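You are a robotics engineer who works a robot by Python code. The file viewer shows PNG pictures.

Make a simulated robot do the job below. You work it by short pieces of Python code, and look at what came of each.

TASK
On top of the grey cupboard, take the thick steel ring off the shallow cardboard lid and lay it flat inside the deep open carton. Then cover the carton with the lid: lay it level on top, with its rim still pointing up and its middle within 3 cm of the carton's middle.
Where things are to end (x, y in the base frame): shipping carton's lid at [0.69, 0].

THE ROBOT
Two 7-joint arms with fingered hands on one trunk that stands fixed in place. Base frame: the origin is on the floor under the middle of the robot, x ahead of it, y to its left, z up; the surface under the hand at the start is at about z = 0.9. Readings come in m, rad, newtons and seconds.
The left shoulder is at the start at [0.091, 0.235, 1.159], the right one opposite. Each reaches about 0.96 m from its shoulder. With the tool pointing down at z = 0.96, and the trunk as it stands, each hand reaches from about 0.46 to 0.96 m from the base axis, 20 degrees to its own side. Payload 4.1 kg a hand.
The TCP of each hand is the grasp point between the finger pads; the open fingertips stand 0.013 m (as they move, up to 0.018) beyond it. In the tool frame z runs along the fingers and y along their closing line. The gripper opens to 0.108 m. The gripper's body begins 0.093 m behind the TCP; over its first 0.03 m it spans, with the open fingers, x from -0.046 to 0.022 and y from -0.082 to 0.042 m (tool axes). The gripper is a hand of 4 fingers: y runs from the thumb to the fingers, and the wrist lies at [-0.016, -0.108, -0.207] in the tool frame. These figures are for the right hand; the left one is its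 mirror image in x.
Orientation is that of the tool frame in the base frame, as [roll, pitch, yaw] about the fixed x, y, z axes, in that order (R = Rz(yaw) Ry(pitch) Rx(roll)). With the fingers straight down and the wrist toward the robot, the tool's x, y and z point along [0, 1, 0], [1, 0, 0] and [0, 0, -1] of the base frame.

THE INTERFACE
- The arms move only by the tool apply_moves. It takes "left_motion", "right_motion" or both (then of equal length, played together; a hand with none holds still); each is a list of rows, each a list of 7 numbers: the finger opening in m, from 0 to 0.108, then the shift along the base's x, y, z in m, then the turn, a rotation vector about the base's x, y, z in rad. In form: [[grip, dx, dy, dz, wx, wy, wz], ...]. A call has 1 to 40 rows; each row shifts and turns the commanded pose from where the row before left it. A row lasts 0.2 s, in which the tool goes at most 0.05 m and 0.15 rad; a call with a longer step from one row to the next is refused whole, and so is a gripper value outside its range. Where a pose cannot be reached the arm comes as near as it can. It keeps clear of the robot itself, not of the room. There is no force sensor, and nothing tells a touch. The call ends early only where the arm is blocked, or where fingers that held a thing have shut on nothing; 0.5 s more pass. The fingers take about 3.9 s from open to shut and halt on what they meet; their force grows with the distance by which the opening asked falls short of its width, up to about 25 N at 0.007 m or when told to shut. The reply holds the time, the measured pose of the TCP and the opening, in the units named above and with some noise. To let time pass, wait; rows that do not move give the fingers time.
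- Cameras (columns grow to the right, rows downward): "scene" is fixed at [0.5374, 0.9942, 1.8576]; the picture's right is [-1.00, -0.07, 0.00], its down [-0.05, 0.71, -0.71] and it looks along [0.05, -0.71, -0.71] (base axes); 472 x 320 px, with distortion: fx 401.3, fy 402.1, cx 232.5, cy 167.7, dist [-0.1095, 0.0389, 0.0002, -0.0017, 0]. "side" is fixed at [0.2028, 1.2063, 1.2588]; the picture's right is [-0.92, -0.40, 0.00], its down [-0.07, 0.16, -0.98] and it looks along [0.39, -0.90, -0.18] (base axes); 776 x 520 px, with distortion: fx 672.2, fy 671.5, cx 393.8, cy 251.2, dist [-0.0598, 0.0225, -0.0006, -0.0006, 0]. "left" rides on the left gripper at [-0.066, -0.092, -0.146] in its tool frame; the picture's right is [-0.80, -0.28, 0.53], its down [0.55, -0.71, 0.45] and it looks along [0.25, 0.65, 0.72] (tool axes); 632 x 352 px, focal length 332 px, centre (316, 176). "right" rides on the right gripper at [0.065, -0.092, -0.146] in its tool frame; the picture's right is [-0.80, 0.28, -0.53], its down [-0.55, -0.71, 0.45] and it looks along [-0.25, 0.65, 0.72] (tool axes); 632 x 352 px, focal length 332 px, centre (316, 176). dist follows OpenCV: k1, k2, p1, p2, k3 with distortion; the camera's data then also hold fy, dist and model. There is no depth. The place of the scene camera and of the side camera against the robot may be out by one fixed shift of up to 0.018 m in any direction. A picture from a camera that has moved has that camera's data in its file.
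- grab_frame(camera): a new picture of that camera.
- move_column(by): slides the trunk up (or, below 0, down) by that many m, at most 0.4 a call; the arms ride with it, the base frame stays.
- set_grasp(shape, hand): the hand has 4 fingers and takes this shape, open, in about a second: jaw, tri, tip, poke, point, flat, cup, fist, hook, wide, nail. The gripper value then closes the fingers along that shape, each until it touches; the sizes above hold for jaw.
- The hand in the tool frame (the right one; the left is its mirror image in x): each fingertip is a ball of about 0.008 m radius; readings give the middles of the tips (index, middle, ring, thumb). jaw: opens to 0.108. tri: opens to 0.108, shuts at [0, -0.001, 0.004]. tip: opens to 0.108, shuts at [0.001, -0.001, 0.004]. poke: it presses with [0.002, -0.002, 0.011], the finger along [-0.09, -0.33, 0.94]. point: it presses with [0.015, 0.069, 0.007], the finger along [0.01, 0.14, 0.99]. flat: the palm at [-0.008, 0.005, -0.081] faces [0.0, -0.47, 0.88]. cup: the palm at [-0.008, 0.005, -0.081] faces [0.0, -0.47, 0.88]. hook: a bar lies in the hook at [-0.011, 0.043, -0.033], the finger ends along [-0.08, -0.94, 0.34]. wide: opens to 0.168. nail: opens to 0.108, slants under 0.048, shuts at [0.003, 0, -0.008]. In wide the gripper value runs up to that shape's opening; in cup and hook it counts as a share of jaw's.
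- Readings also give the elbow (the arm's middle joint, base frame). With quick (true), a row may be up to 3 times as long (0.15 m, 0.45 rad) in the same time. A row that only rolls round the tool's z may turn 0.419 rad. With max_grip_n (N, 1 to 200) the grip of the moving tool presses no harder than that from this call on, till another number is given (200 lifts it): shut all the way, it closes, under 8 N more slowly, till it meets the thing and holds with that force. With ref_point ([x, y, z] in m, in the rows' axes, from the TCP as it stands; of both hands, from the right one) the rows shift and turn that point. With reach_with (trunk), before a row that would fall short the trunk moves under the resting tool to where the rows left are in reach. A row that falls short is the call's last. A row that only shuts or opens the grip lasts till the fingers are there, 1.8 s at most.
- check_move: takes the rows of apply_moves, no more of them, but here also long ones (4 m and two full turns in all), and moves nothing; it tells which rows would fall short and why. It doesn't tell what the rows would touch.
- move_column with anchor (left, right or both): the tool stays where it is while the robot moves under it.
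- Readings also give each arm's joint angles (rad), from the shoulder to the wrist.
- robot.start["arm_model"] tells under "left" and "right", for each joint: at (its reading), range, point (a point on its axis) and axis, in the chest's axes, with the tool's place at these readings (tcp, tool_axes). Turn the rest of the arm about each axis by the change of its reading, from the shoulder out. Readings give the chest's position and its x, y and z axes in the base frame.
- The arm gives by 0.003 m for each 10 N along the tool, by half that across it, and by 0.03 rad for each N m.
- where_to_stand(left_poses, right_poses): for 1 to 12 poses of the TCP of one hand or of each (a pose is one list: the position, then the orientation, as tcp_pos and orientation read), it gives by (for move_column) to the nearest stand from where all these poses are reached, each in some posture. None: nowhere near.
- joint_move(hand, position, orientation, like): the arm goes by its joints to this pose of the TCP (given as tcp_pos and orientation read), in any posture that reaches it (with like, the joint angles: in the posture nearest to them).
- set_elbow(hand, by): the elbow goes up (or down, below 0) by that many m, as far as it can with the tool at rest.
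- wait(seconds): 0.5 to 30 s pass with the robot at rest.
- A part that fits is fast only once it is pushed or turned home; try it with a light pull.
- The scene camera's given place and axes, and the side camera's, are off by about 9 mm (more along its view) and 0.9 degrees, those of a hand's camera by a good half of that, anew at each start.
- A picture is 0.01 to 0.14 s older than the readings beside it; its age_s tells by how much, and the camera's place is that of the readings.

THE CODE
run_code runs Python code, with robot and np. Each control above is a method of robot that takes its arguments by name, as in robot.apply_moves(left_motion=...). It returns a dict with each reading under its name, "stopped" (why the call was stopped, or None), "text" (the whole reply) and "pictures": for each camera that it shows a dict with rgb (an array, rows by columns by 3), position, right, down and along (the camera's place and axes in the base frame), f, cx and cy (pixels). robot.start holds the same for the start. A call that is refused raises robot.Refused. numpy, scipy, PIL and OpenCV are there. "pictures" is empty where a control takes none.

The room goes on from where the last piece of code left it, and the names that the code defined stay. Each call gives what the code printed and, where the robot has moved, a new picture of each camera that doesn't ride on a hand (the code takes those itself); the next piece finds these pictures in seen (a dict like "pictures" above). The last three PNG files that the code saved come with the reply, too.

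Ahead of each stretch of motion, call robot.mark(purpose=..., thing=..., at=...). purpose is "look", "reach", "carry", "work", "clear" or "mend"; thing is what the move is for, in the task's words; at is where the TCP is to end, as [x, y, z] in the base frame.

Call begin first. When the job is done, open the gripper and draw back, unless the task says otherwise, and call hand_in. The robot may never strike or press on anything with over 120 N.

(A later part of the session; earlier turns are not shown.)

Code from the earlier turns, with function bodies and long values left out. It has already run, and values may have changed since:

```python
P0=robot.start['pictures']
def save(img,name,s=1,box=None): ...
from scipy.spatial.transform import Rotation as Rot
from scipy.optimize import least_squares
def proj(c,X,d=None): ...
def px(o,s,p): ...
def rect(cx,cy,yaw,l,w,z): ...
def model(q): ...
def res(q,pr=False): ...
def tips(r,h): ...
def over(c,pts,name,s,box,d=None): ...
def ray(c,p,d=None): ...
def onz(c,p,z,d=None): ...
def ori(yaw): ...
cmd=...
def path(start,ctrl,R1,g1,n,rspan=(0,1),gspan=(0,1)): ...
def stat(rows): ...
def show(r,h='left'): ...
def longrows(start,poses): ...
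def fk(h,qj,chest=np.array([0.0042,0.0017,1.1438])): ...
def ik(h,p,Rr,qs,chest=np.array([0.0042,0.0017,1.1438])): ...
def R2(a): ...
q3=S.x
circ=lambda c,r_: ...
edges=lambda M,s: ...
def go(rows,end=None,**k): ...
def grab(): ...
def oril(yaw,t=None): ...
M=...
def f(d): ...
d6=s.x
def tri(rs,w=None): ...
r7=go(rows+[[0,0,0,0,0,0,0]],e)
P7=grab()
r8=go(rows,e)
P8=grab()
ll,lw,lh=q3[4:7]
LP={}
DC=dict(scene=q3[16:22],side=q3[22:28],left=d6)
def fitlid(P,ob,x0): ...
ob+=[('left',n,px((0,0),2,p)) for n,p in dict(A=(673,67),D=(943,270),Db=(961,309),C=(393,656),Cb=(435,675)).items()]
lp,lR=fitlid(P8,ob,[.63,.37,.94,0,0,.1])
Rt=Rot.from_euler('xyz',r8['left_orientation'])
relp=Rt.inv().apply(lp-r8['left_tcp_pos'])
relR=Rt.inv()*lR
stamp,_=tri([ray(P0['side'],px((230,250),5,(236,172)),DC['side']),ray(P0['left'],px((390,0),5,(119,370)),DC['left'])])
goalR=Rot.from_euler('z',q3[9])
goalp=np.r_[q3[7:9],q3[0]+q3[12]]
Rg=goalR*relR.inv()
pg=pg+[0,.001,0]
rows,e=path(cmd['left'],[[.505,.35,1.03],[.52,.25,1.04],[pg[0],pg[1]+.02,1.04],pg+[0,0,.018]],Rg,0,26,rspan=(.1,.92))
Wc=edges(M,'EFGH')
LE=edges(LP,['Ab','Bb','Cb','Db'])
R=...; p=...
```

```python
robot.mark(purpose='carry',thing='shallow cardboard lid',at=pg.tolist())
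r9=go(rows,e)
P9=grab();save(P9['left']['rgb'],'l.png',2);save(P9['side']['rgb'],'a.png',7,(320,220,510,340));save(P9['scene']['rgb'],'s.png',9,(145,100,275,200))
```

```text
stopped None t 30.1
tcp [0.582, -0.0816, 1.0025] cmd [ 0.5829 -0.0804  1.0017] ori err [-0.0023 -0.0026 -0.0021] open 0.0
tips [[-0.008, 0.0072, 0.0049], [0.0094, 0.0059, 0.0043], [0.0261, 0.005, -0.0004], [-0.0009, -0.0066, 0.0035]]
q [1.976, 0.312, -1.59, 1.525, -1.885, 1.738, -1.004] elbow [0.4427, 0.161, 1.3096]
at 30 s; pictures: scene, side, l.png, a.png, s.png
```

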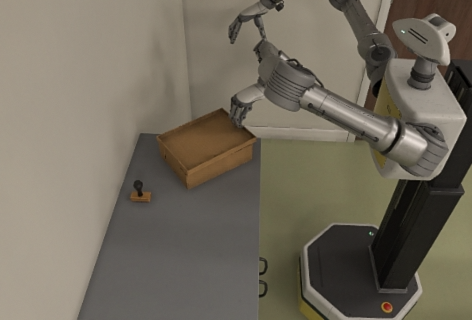

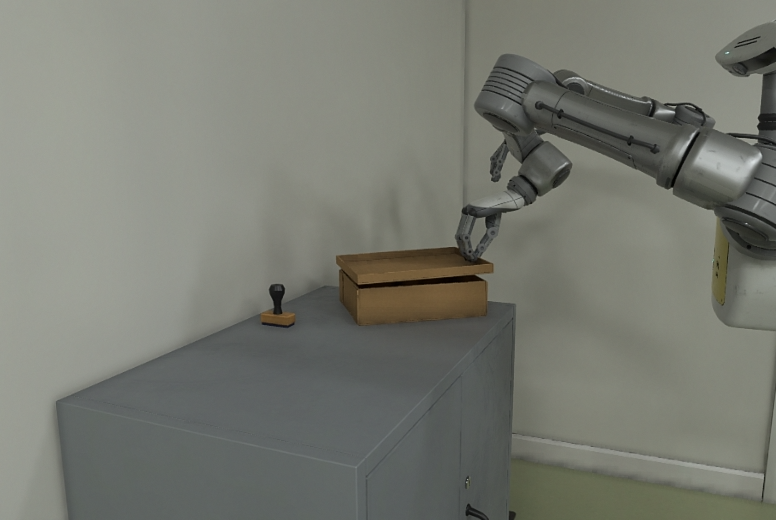

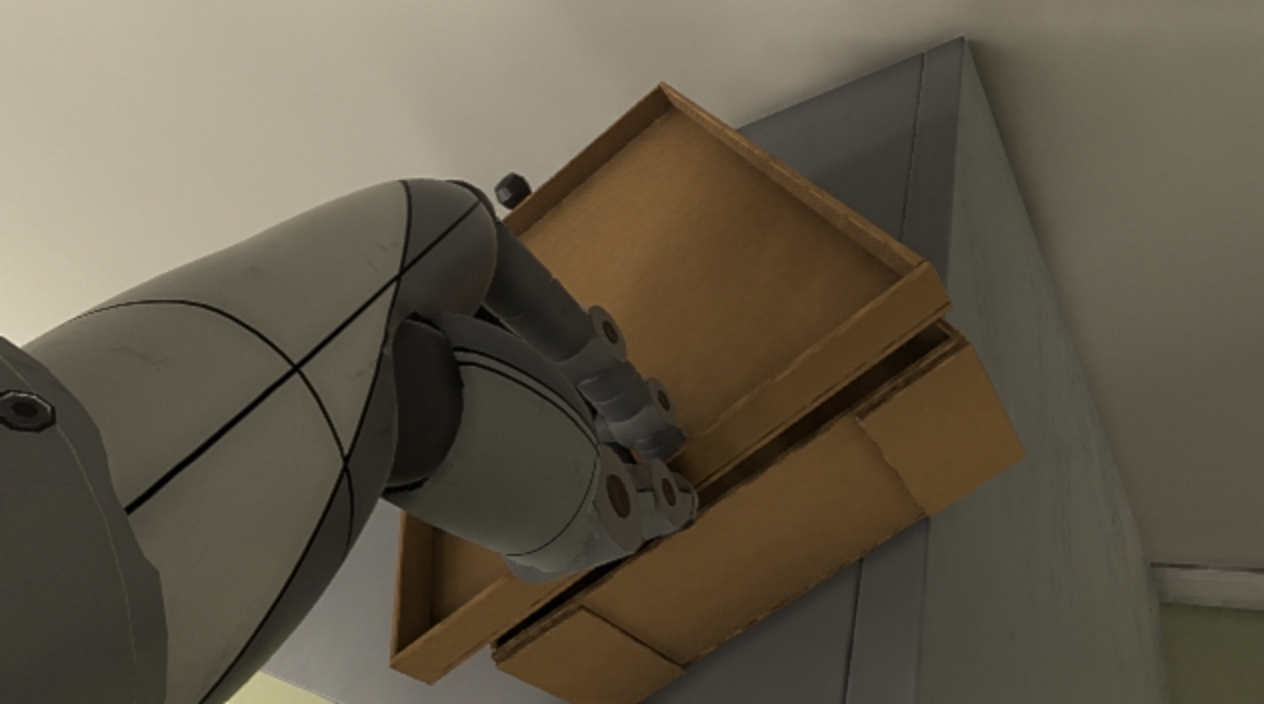

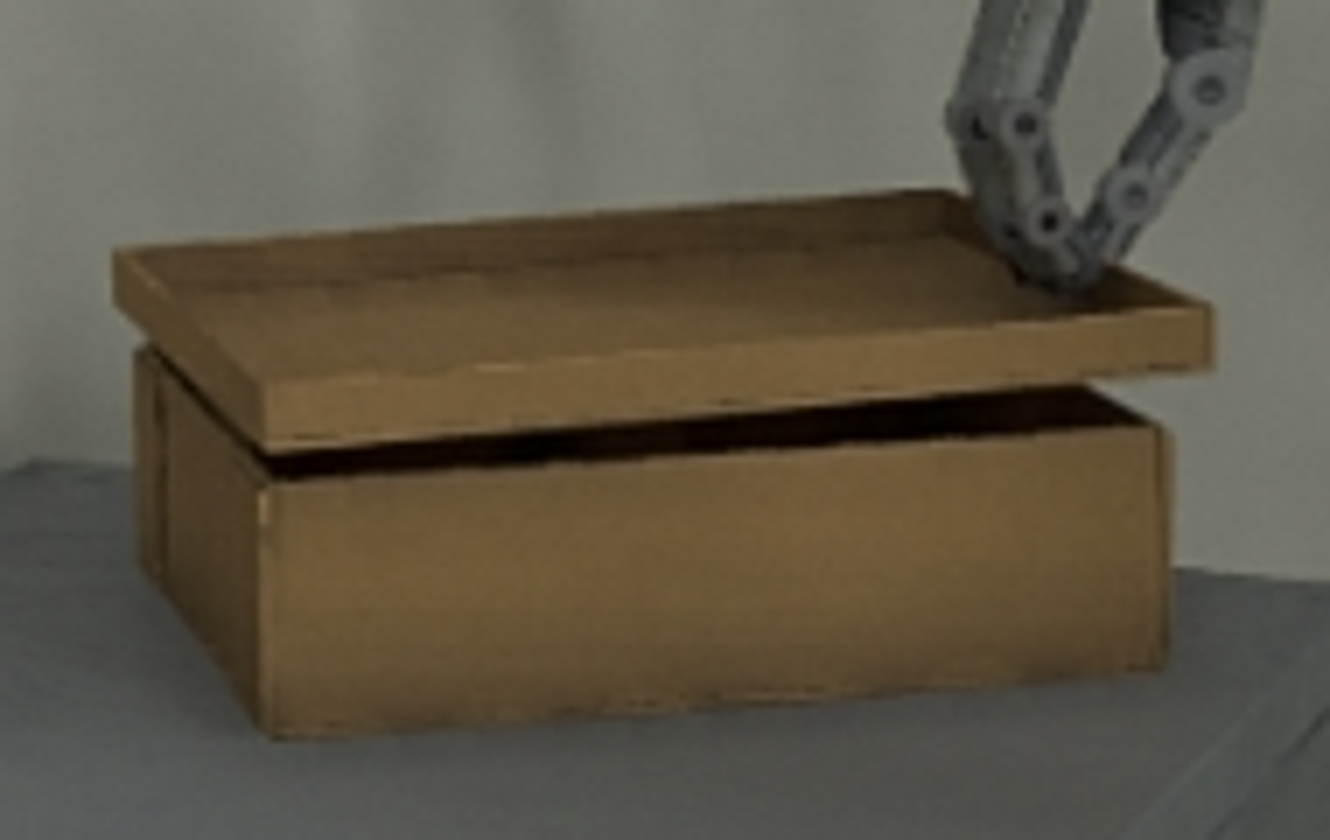

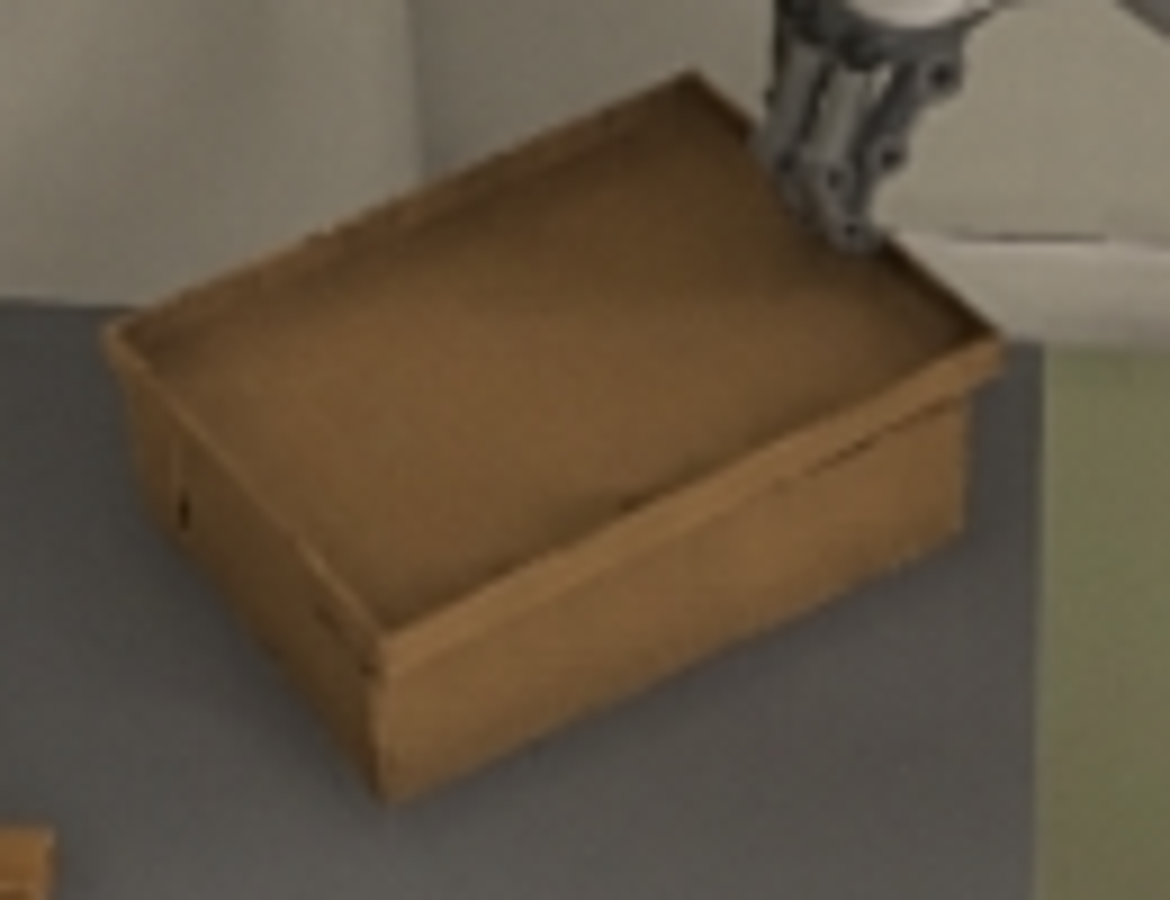

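```python
ob=[('side',n,px((320,220),7,p)) for n,p in dict(A=(113,250),Ab=(113,303),B=(266,384),Bb=(267,449),C=(1214,303),Cb=(1213,368),D=(945,187)).items()]
ob+=[('scene',n,px((145,100),9,p)) for n,p in dict(A=(104,328),B=(385,640),C=(1004,336),D=(692,68)).items()]
lp,lR=fitlid(P9,ob,[.69,0,.98,0,0,.66])
# hand camera tied to the carton
oc=[('G',px((0,0),2,(968,342))),('Gb',px((0,0),2,(1024,455))),('H',px((0,0),2,(494,660)))]
def f(d): return np.r_[np.concatenate([proj(P9['left'],M[n],d)[0]-p for n,p in oc])/1.5,(d[:3]-d6[:3])/.005,(d[3:]-d6[3:])/.005]
s=least_squares(f,d6);print(s.x,s.fun.round(1));DC['left']=s.x
ob+=[('left',n,px((0,0),2,p)) for n,p in dict(A=(663,81),D=(933,263),Db=(951,303),C=(389,665),Cb=(431,685)).items()]
lp,lR=fitlid(P9,ob,[.69,0,.98,0,0,.66]);print(goalp,q3[9])
dR=goalR*lR.inv();tcp=np.array(r9['left_tcp_pos']);dp=goalp+dR.apply(tcp-lp)-tcp;print(dp,dR.as_rotvec())
```

```text
lid [ 0.6834  0.005   0.9837 -0.0004  0.0195  0.6863  0.      0.      0.      0.      0.      0.    ] res [ 0.  -0.2  0.6 -0.2 -0.   0.4  0.3 -0.7 -0.4  1.  -0.2 -1.   0.1  0.1  0.4  0.4 -0.   0.8 -0.8 -0.2 -0.2  0.2  0.   0.   0.   0.   0.   0. ]
[-0.0044 -0.0017 -0.0054  0.001   0.0024  0.0024] [-0.2 -0.3 -0.1 -0.1  0.2  0.6 -0.3  0.2 -0.3  0.2  0.2  0.5]
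lid [ 0.6833  0.005   0.9838 -0.0011  0.0198  0.6869  0.0007  0.0003  0.002  -0.0008 -0.0003 -0.0009] res [ 0.  -0.3  0.6 -0.2  0.1  0.5  0.4 -0.6 -0.4  1.  -0.2 -1.1  0.1 -0.1  0.4  0.4  0.1  0.8 -0.7 -0.3 -0.2  0.1 -0.1  0.  -0.3  0.4  0.5 -0.2  0.8
  0.7 -0.9 -1.   0.2  0.1  0.7 -0.2 -0.1 -0.2]
[ 0.6884 -0.0018  0.967 ] 0.658279864698908
[ 0.0024 -0.0041 -0.0194] [ 0.0132 -0.0148 -0.0286]
at 30 s; pictures: none, as the robot has not moved
```

```python
p0=cmd['left'][0]
rows,e=path(cmd['left'],[p0+[dp[0],dp[1],-.008],p0+dp+[0,0,-.0003]],dR*cmd['left'][1],0,7,rspan=(0,.6))
robot.mark(purpose='carry',thing='shallow cardboard lid',at=e[0].tolist())
r10=go(rows,e)
P10=grab();save(P10['left']['rgb'],'l.png',2);save(P10['side']['rgb'],'a.png',7,(320,220,510,340));save(P10['scene']['rgb'],'s.png',9,(145,100,275,200))
```

```text
stopped None t 32.0
tcp [0.5839, -0.0863, 0.9845] cmd [ 0.5853 -0.0846  0.982 ] ori err [ 0.0046 -0.0011  0.0014] open 0.0
tips [[-0.0083, 0.0061, 0.0048], [0.0092, 0.0063, 0.0042], [0.0261, 0.005, -0.0004], [-0.0009, -0.0066, 0.0035]]
q [1.96, 0.284, -1.616, 1.52, -1.918, 1.721, -1.0] elbow [0.4433, 0.1506, 1.2984]
at 32 s; pictures: scene, side, l.png, a.png, s.png
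```

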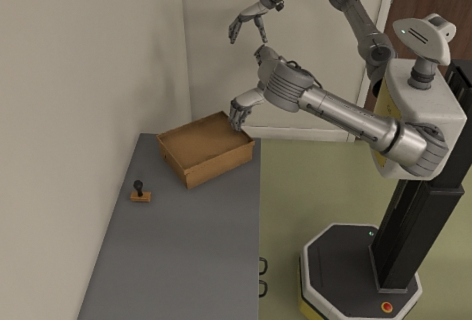

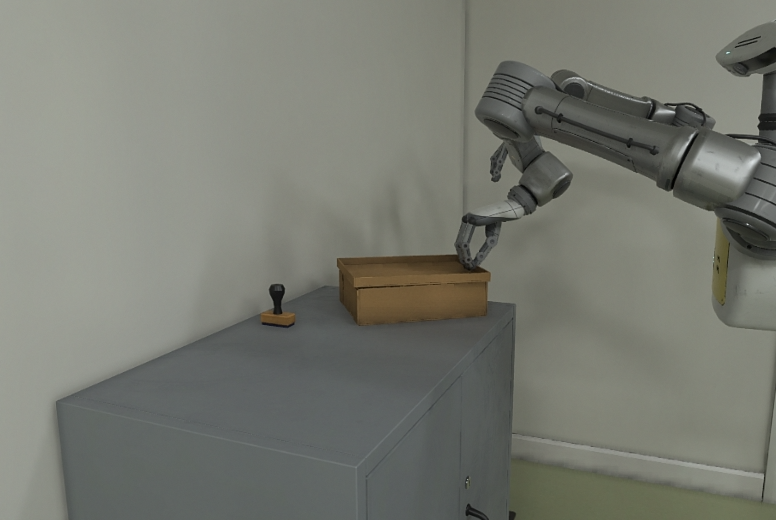

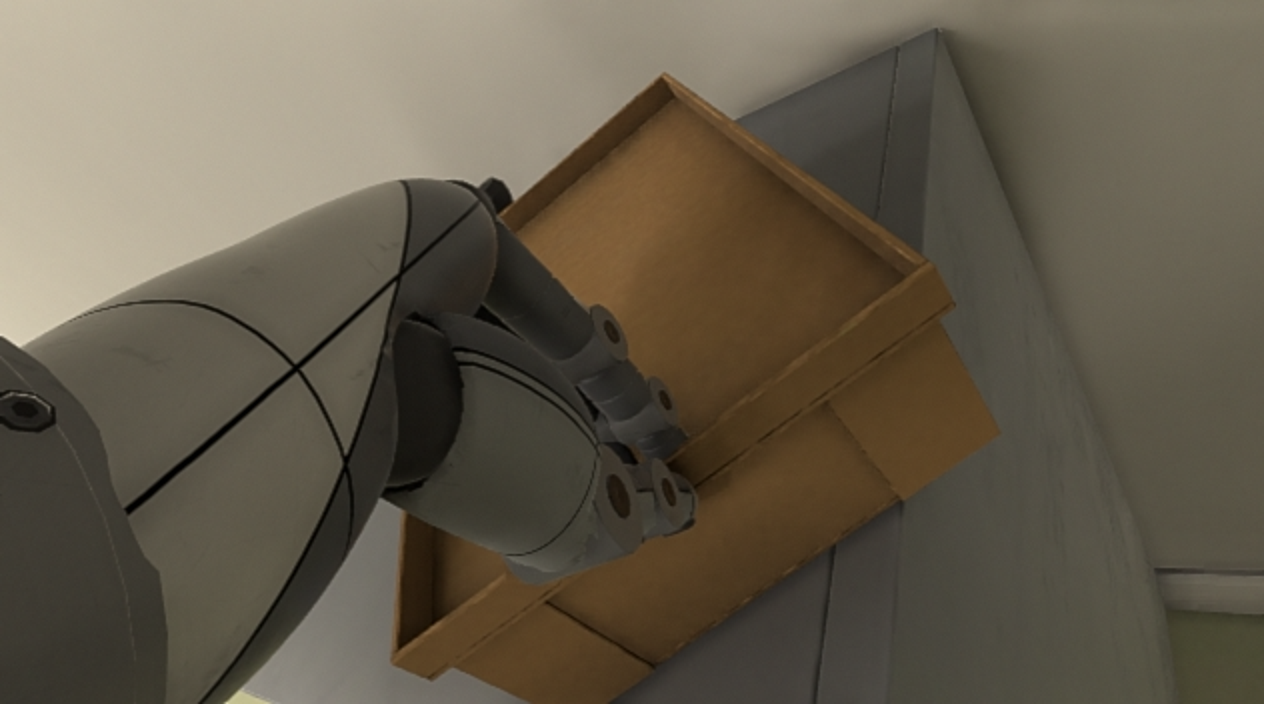

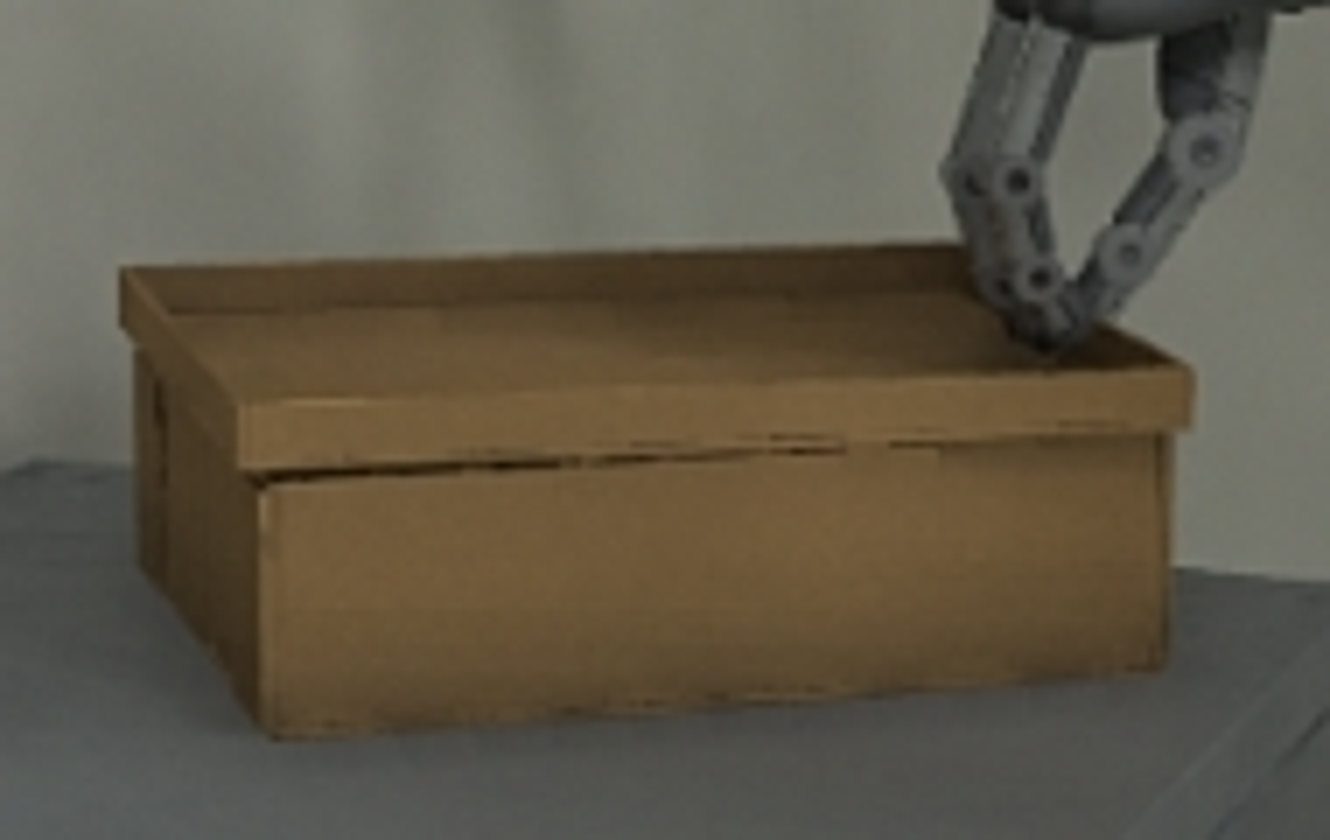

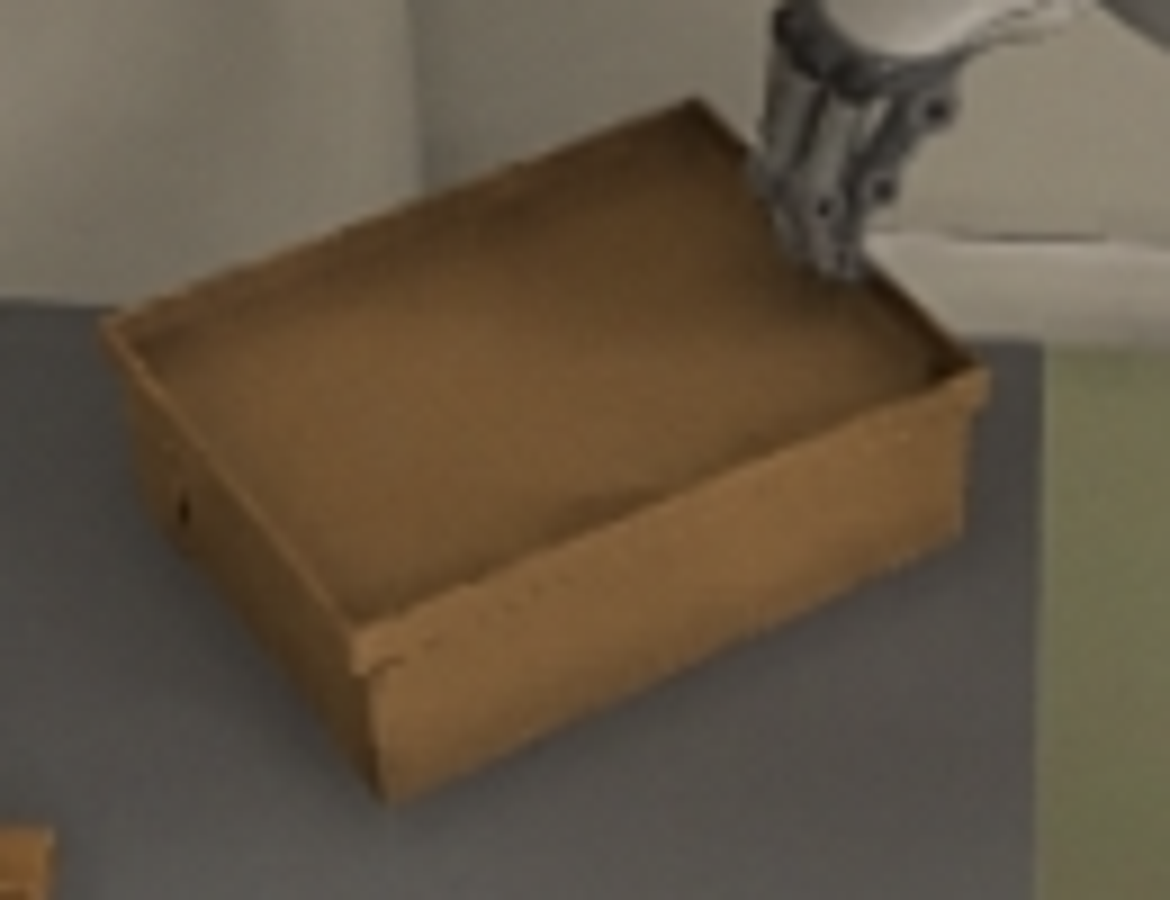

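```python
robot.mark(purpose='clear',thing='shallow cardboard lid',at=[.53,.03,1.12])
pre=[[.008,0,0,.001,0,0,0],[.014,0,0,.001,0,0,0],[.028,0,0,0,0,0,0]]
p0=cmd['left'][0]+[0,0,.002]
rows,e=path([p0,cmd['left'][1],.028],[p0+[0,0,.06],p0+[-.01,.01,.11],[.53,.03,1.12]],oril(.35),.08,10,rspan=(.3,1))
t=robot.check_move(left_motion=pre+rows)['text'];print(stat(rows),t)
if t.startswith('every row'):
    r11=go(pre+rows,e)
    P11=grab();save(P11['left']['rgb'],'l.png',2);save(P11['side']['rgb'],'a.png',7,(320,220,510,340));save(P11['scene']['rgb'],'s.png',9,(145,100,275,200))
```

```text
(np.float64(0.0319), np.float64(0.046)) every row is in reach
left fingertips at the last pose, as now bent (base frame): [[0.538, 0.023, 1.116], [0.532, 0.039, 1.117], [0.524, 0.055, 1.121], [0.523, 0.025, 1.116]]
stopped None t 35.9
tcp [0.5299, 0.0275, 1.119] cmd [0.53 0.03 1.12] ori err [ 0.0055 -0.0034  0.0002] open 0.0825
tips [[-0.0089, 0.0471, 0.0052], [0.009, 0.0473, 0.0037], [0.0278, 0.0477, -0.0002], [0.0043, -0.0483, 0.0032]]
q [2.105, 0.775, -1.484, 1.955, -1.772, 1.67, -1.223] elbow [0.3952, 0.315, 1.3983]
at 36 s; pictures: scene, side, l.png, a.png, s.png
```

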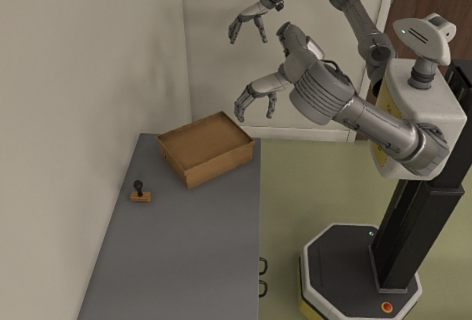

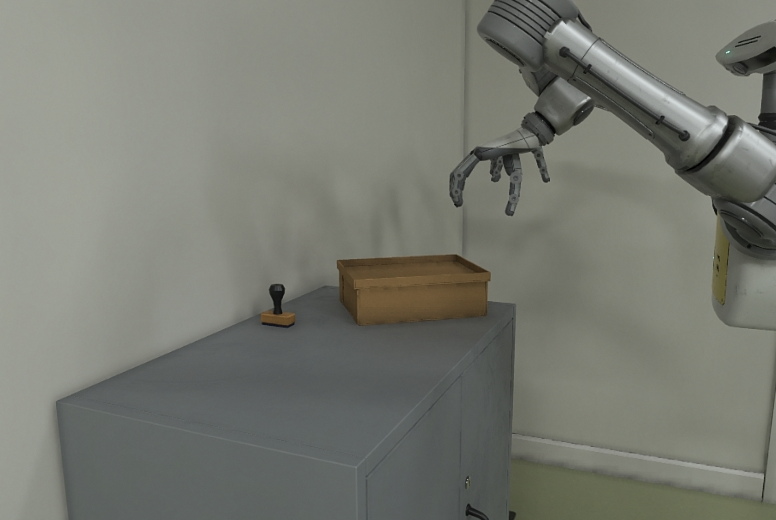

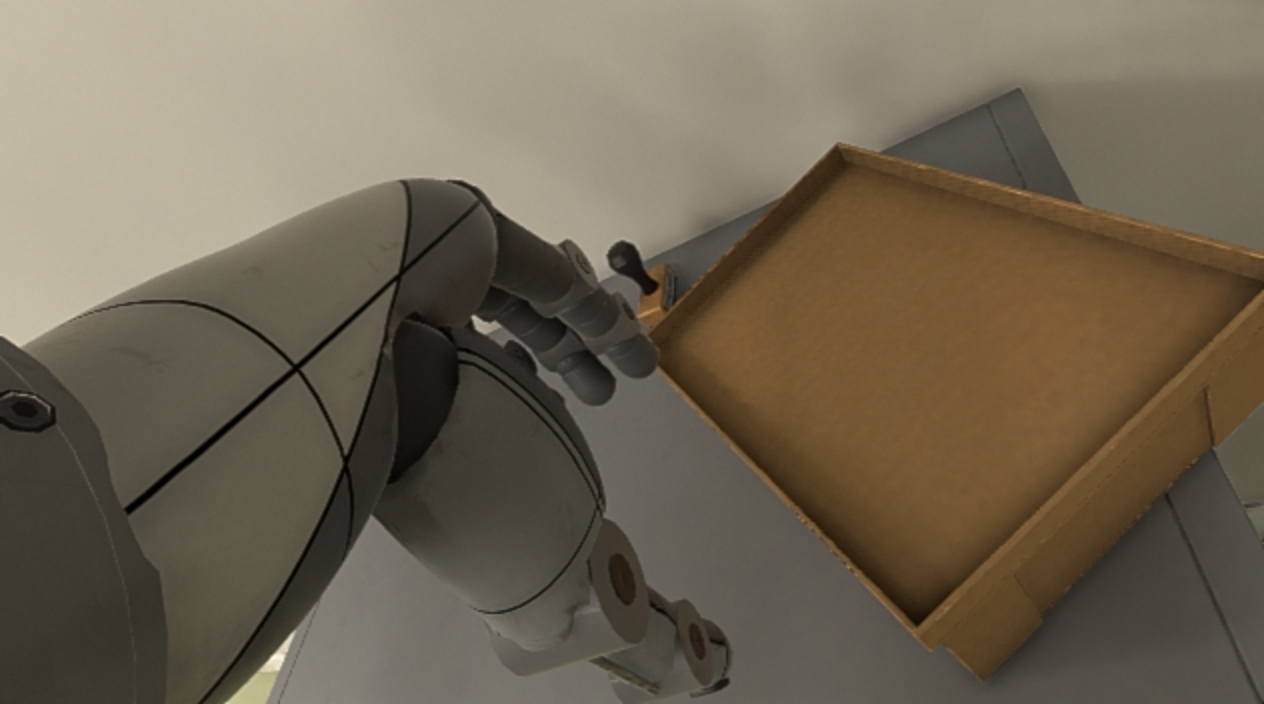

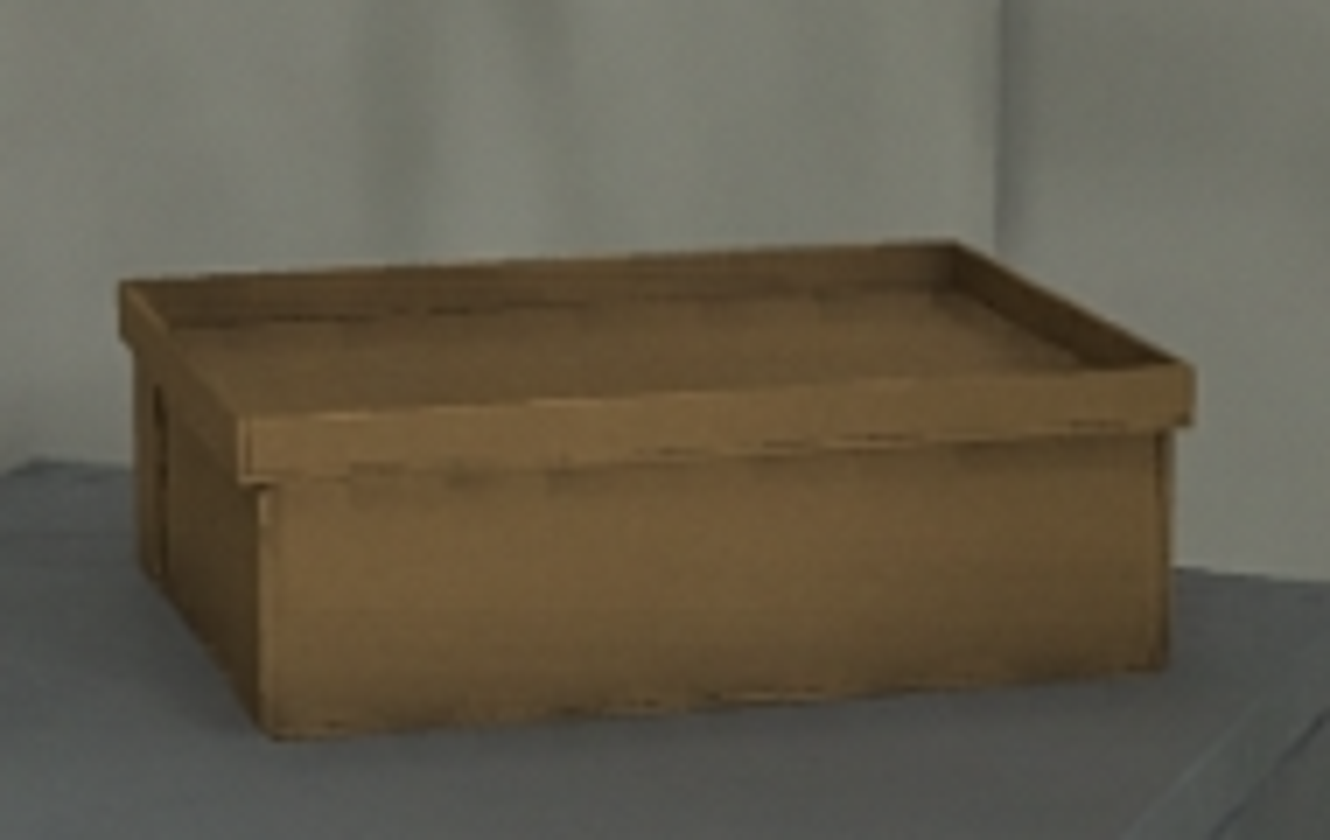

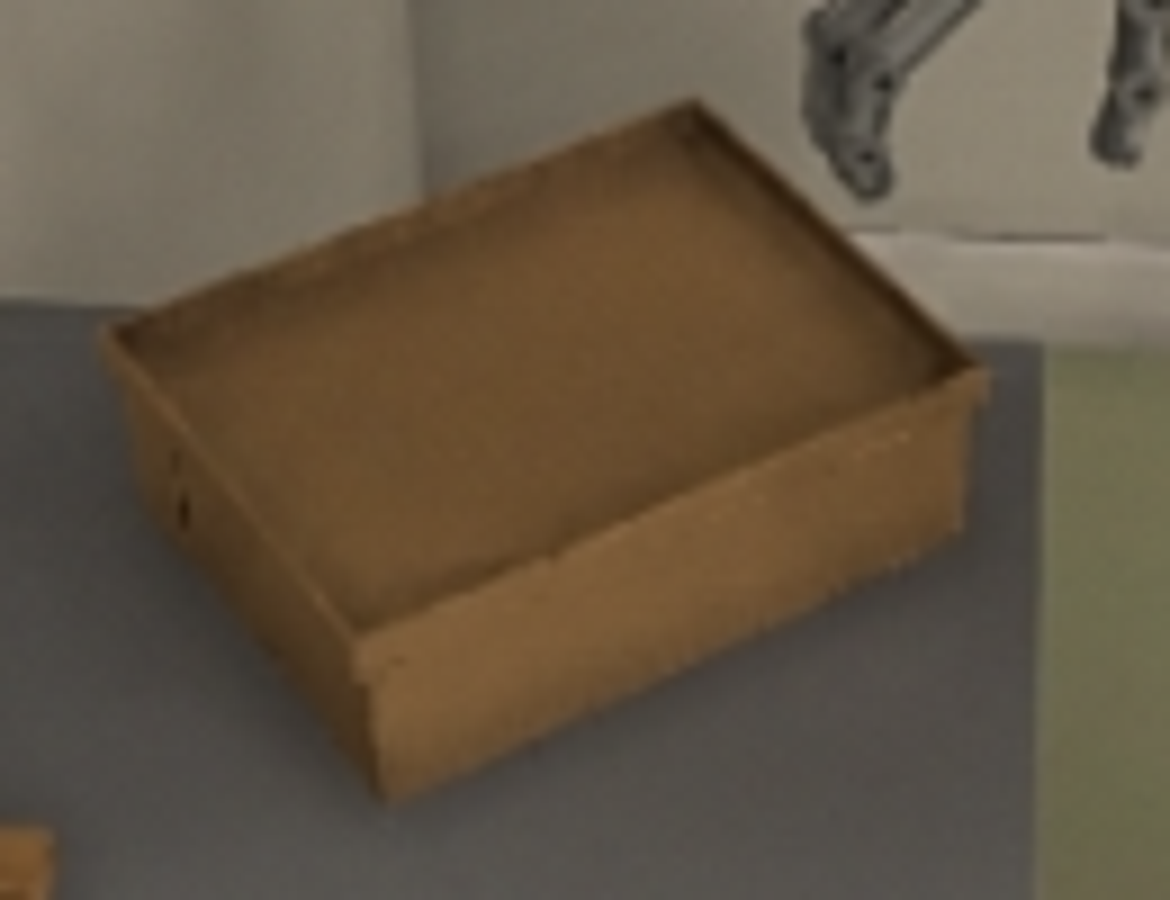

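```python
ob=[('side',n,px((320,220),7,p)) for n,p in dict(A=(119,282),Ab=(119,338),B=(243,418),Bb=(245,482),C=(1194,363),Cb=(1193,425),D=(955,239)).items()]
ob+=[('scene',n,px((145,100),9,p)) for n,p in dict(A=(100,328),B=(356,641),C=(990,369),D=(696,96)).items()]
lp,lR=fitlid(P11,ob,[.69,0,.97,0,0,.66]);print('offset',lp-goalp,'deg',np.degrees((lR*goalR.inv()).as_rotvec()))
```

```text
lid [ 0.6889 -0.0028  0.969   0.0049  0.0004  0.6473  0.      0.      0.      0.      0.      0.    ] res [ 0.4  0.1  0.8 -0.9 -0.1  0.4 -0.4 -0.6 -0.   0.6 -0.1 -0.7 -0.4  0.6  0.8  0.5  0.4  1.1 -1.2 -0.6 -0.1 -0.2  0.   0.   0.   0.   0.   0. ]
offset [ 0.0005 -0.0009  0.0019] deg [ 0.2107  0.1895 -0.6281]
at 36 s; pictures: none, as the robot has not moved
```

Request:
hand_in()

```text
Handed in.
```

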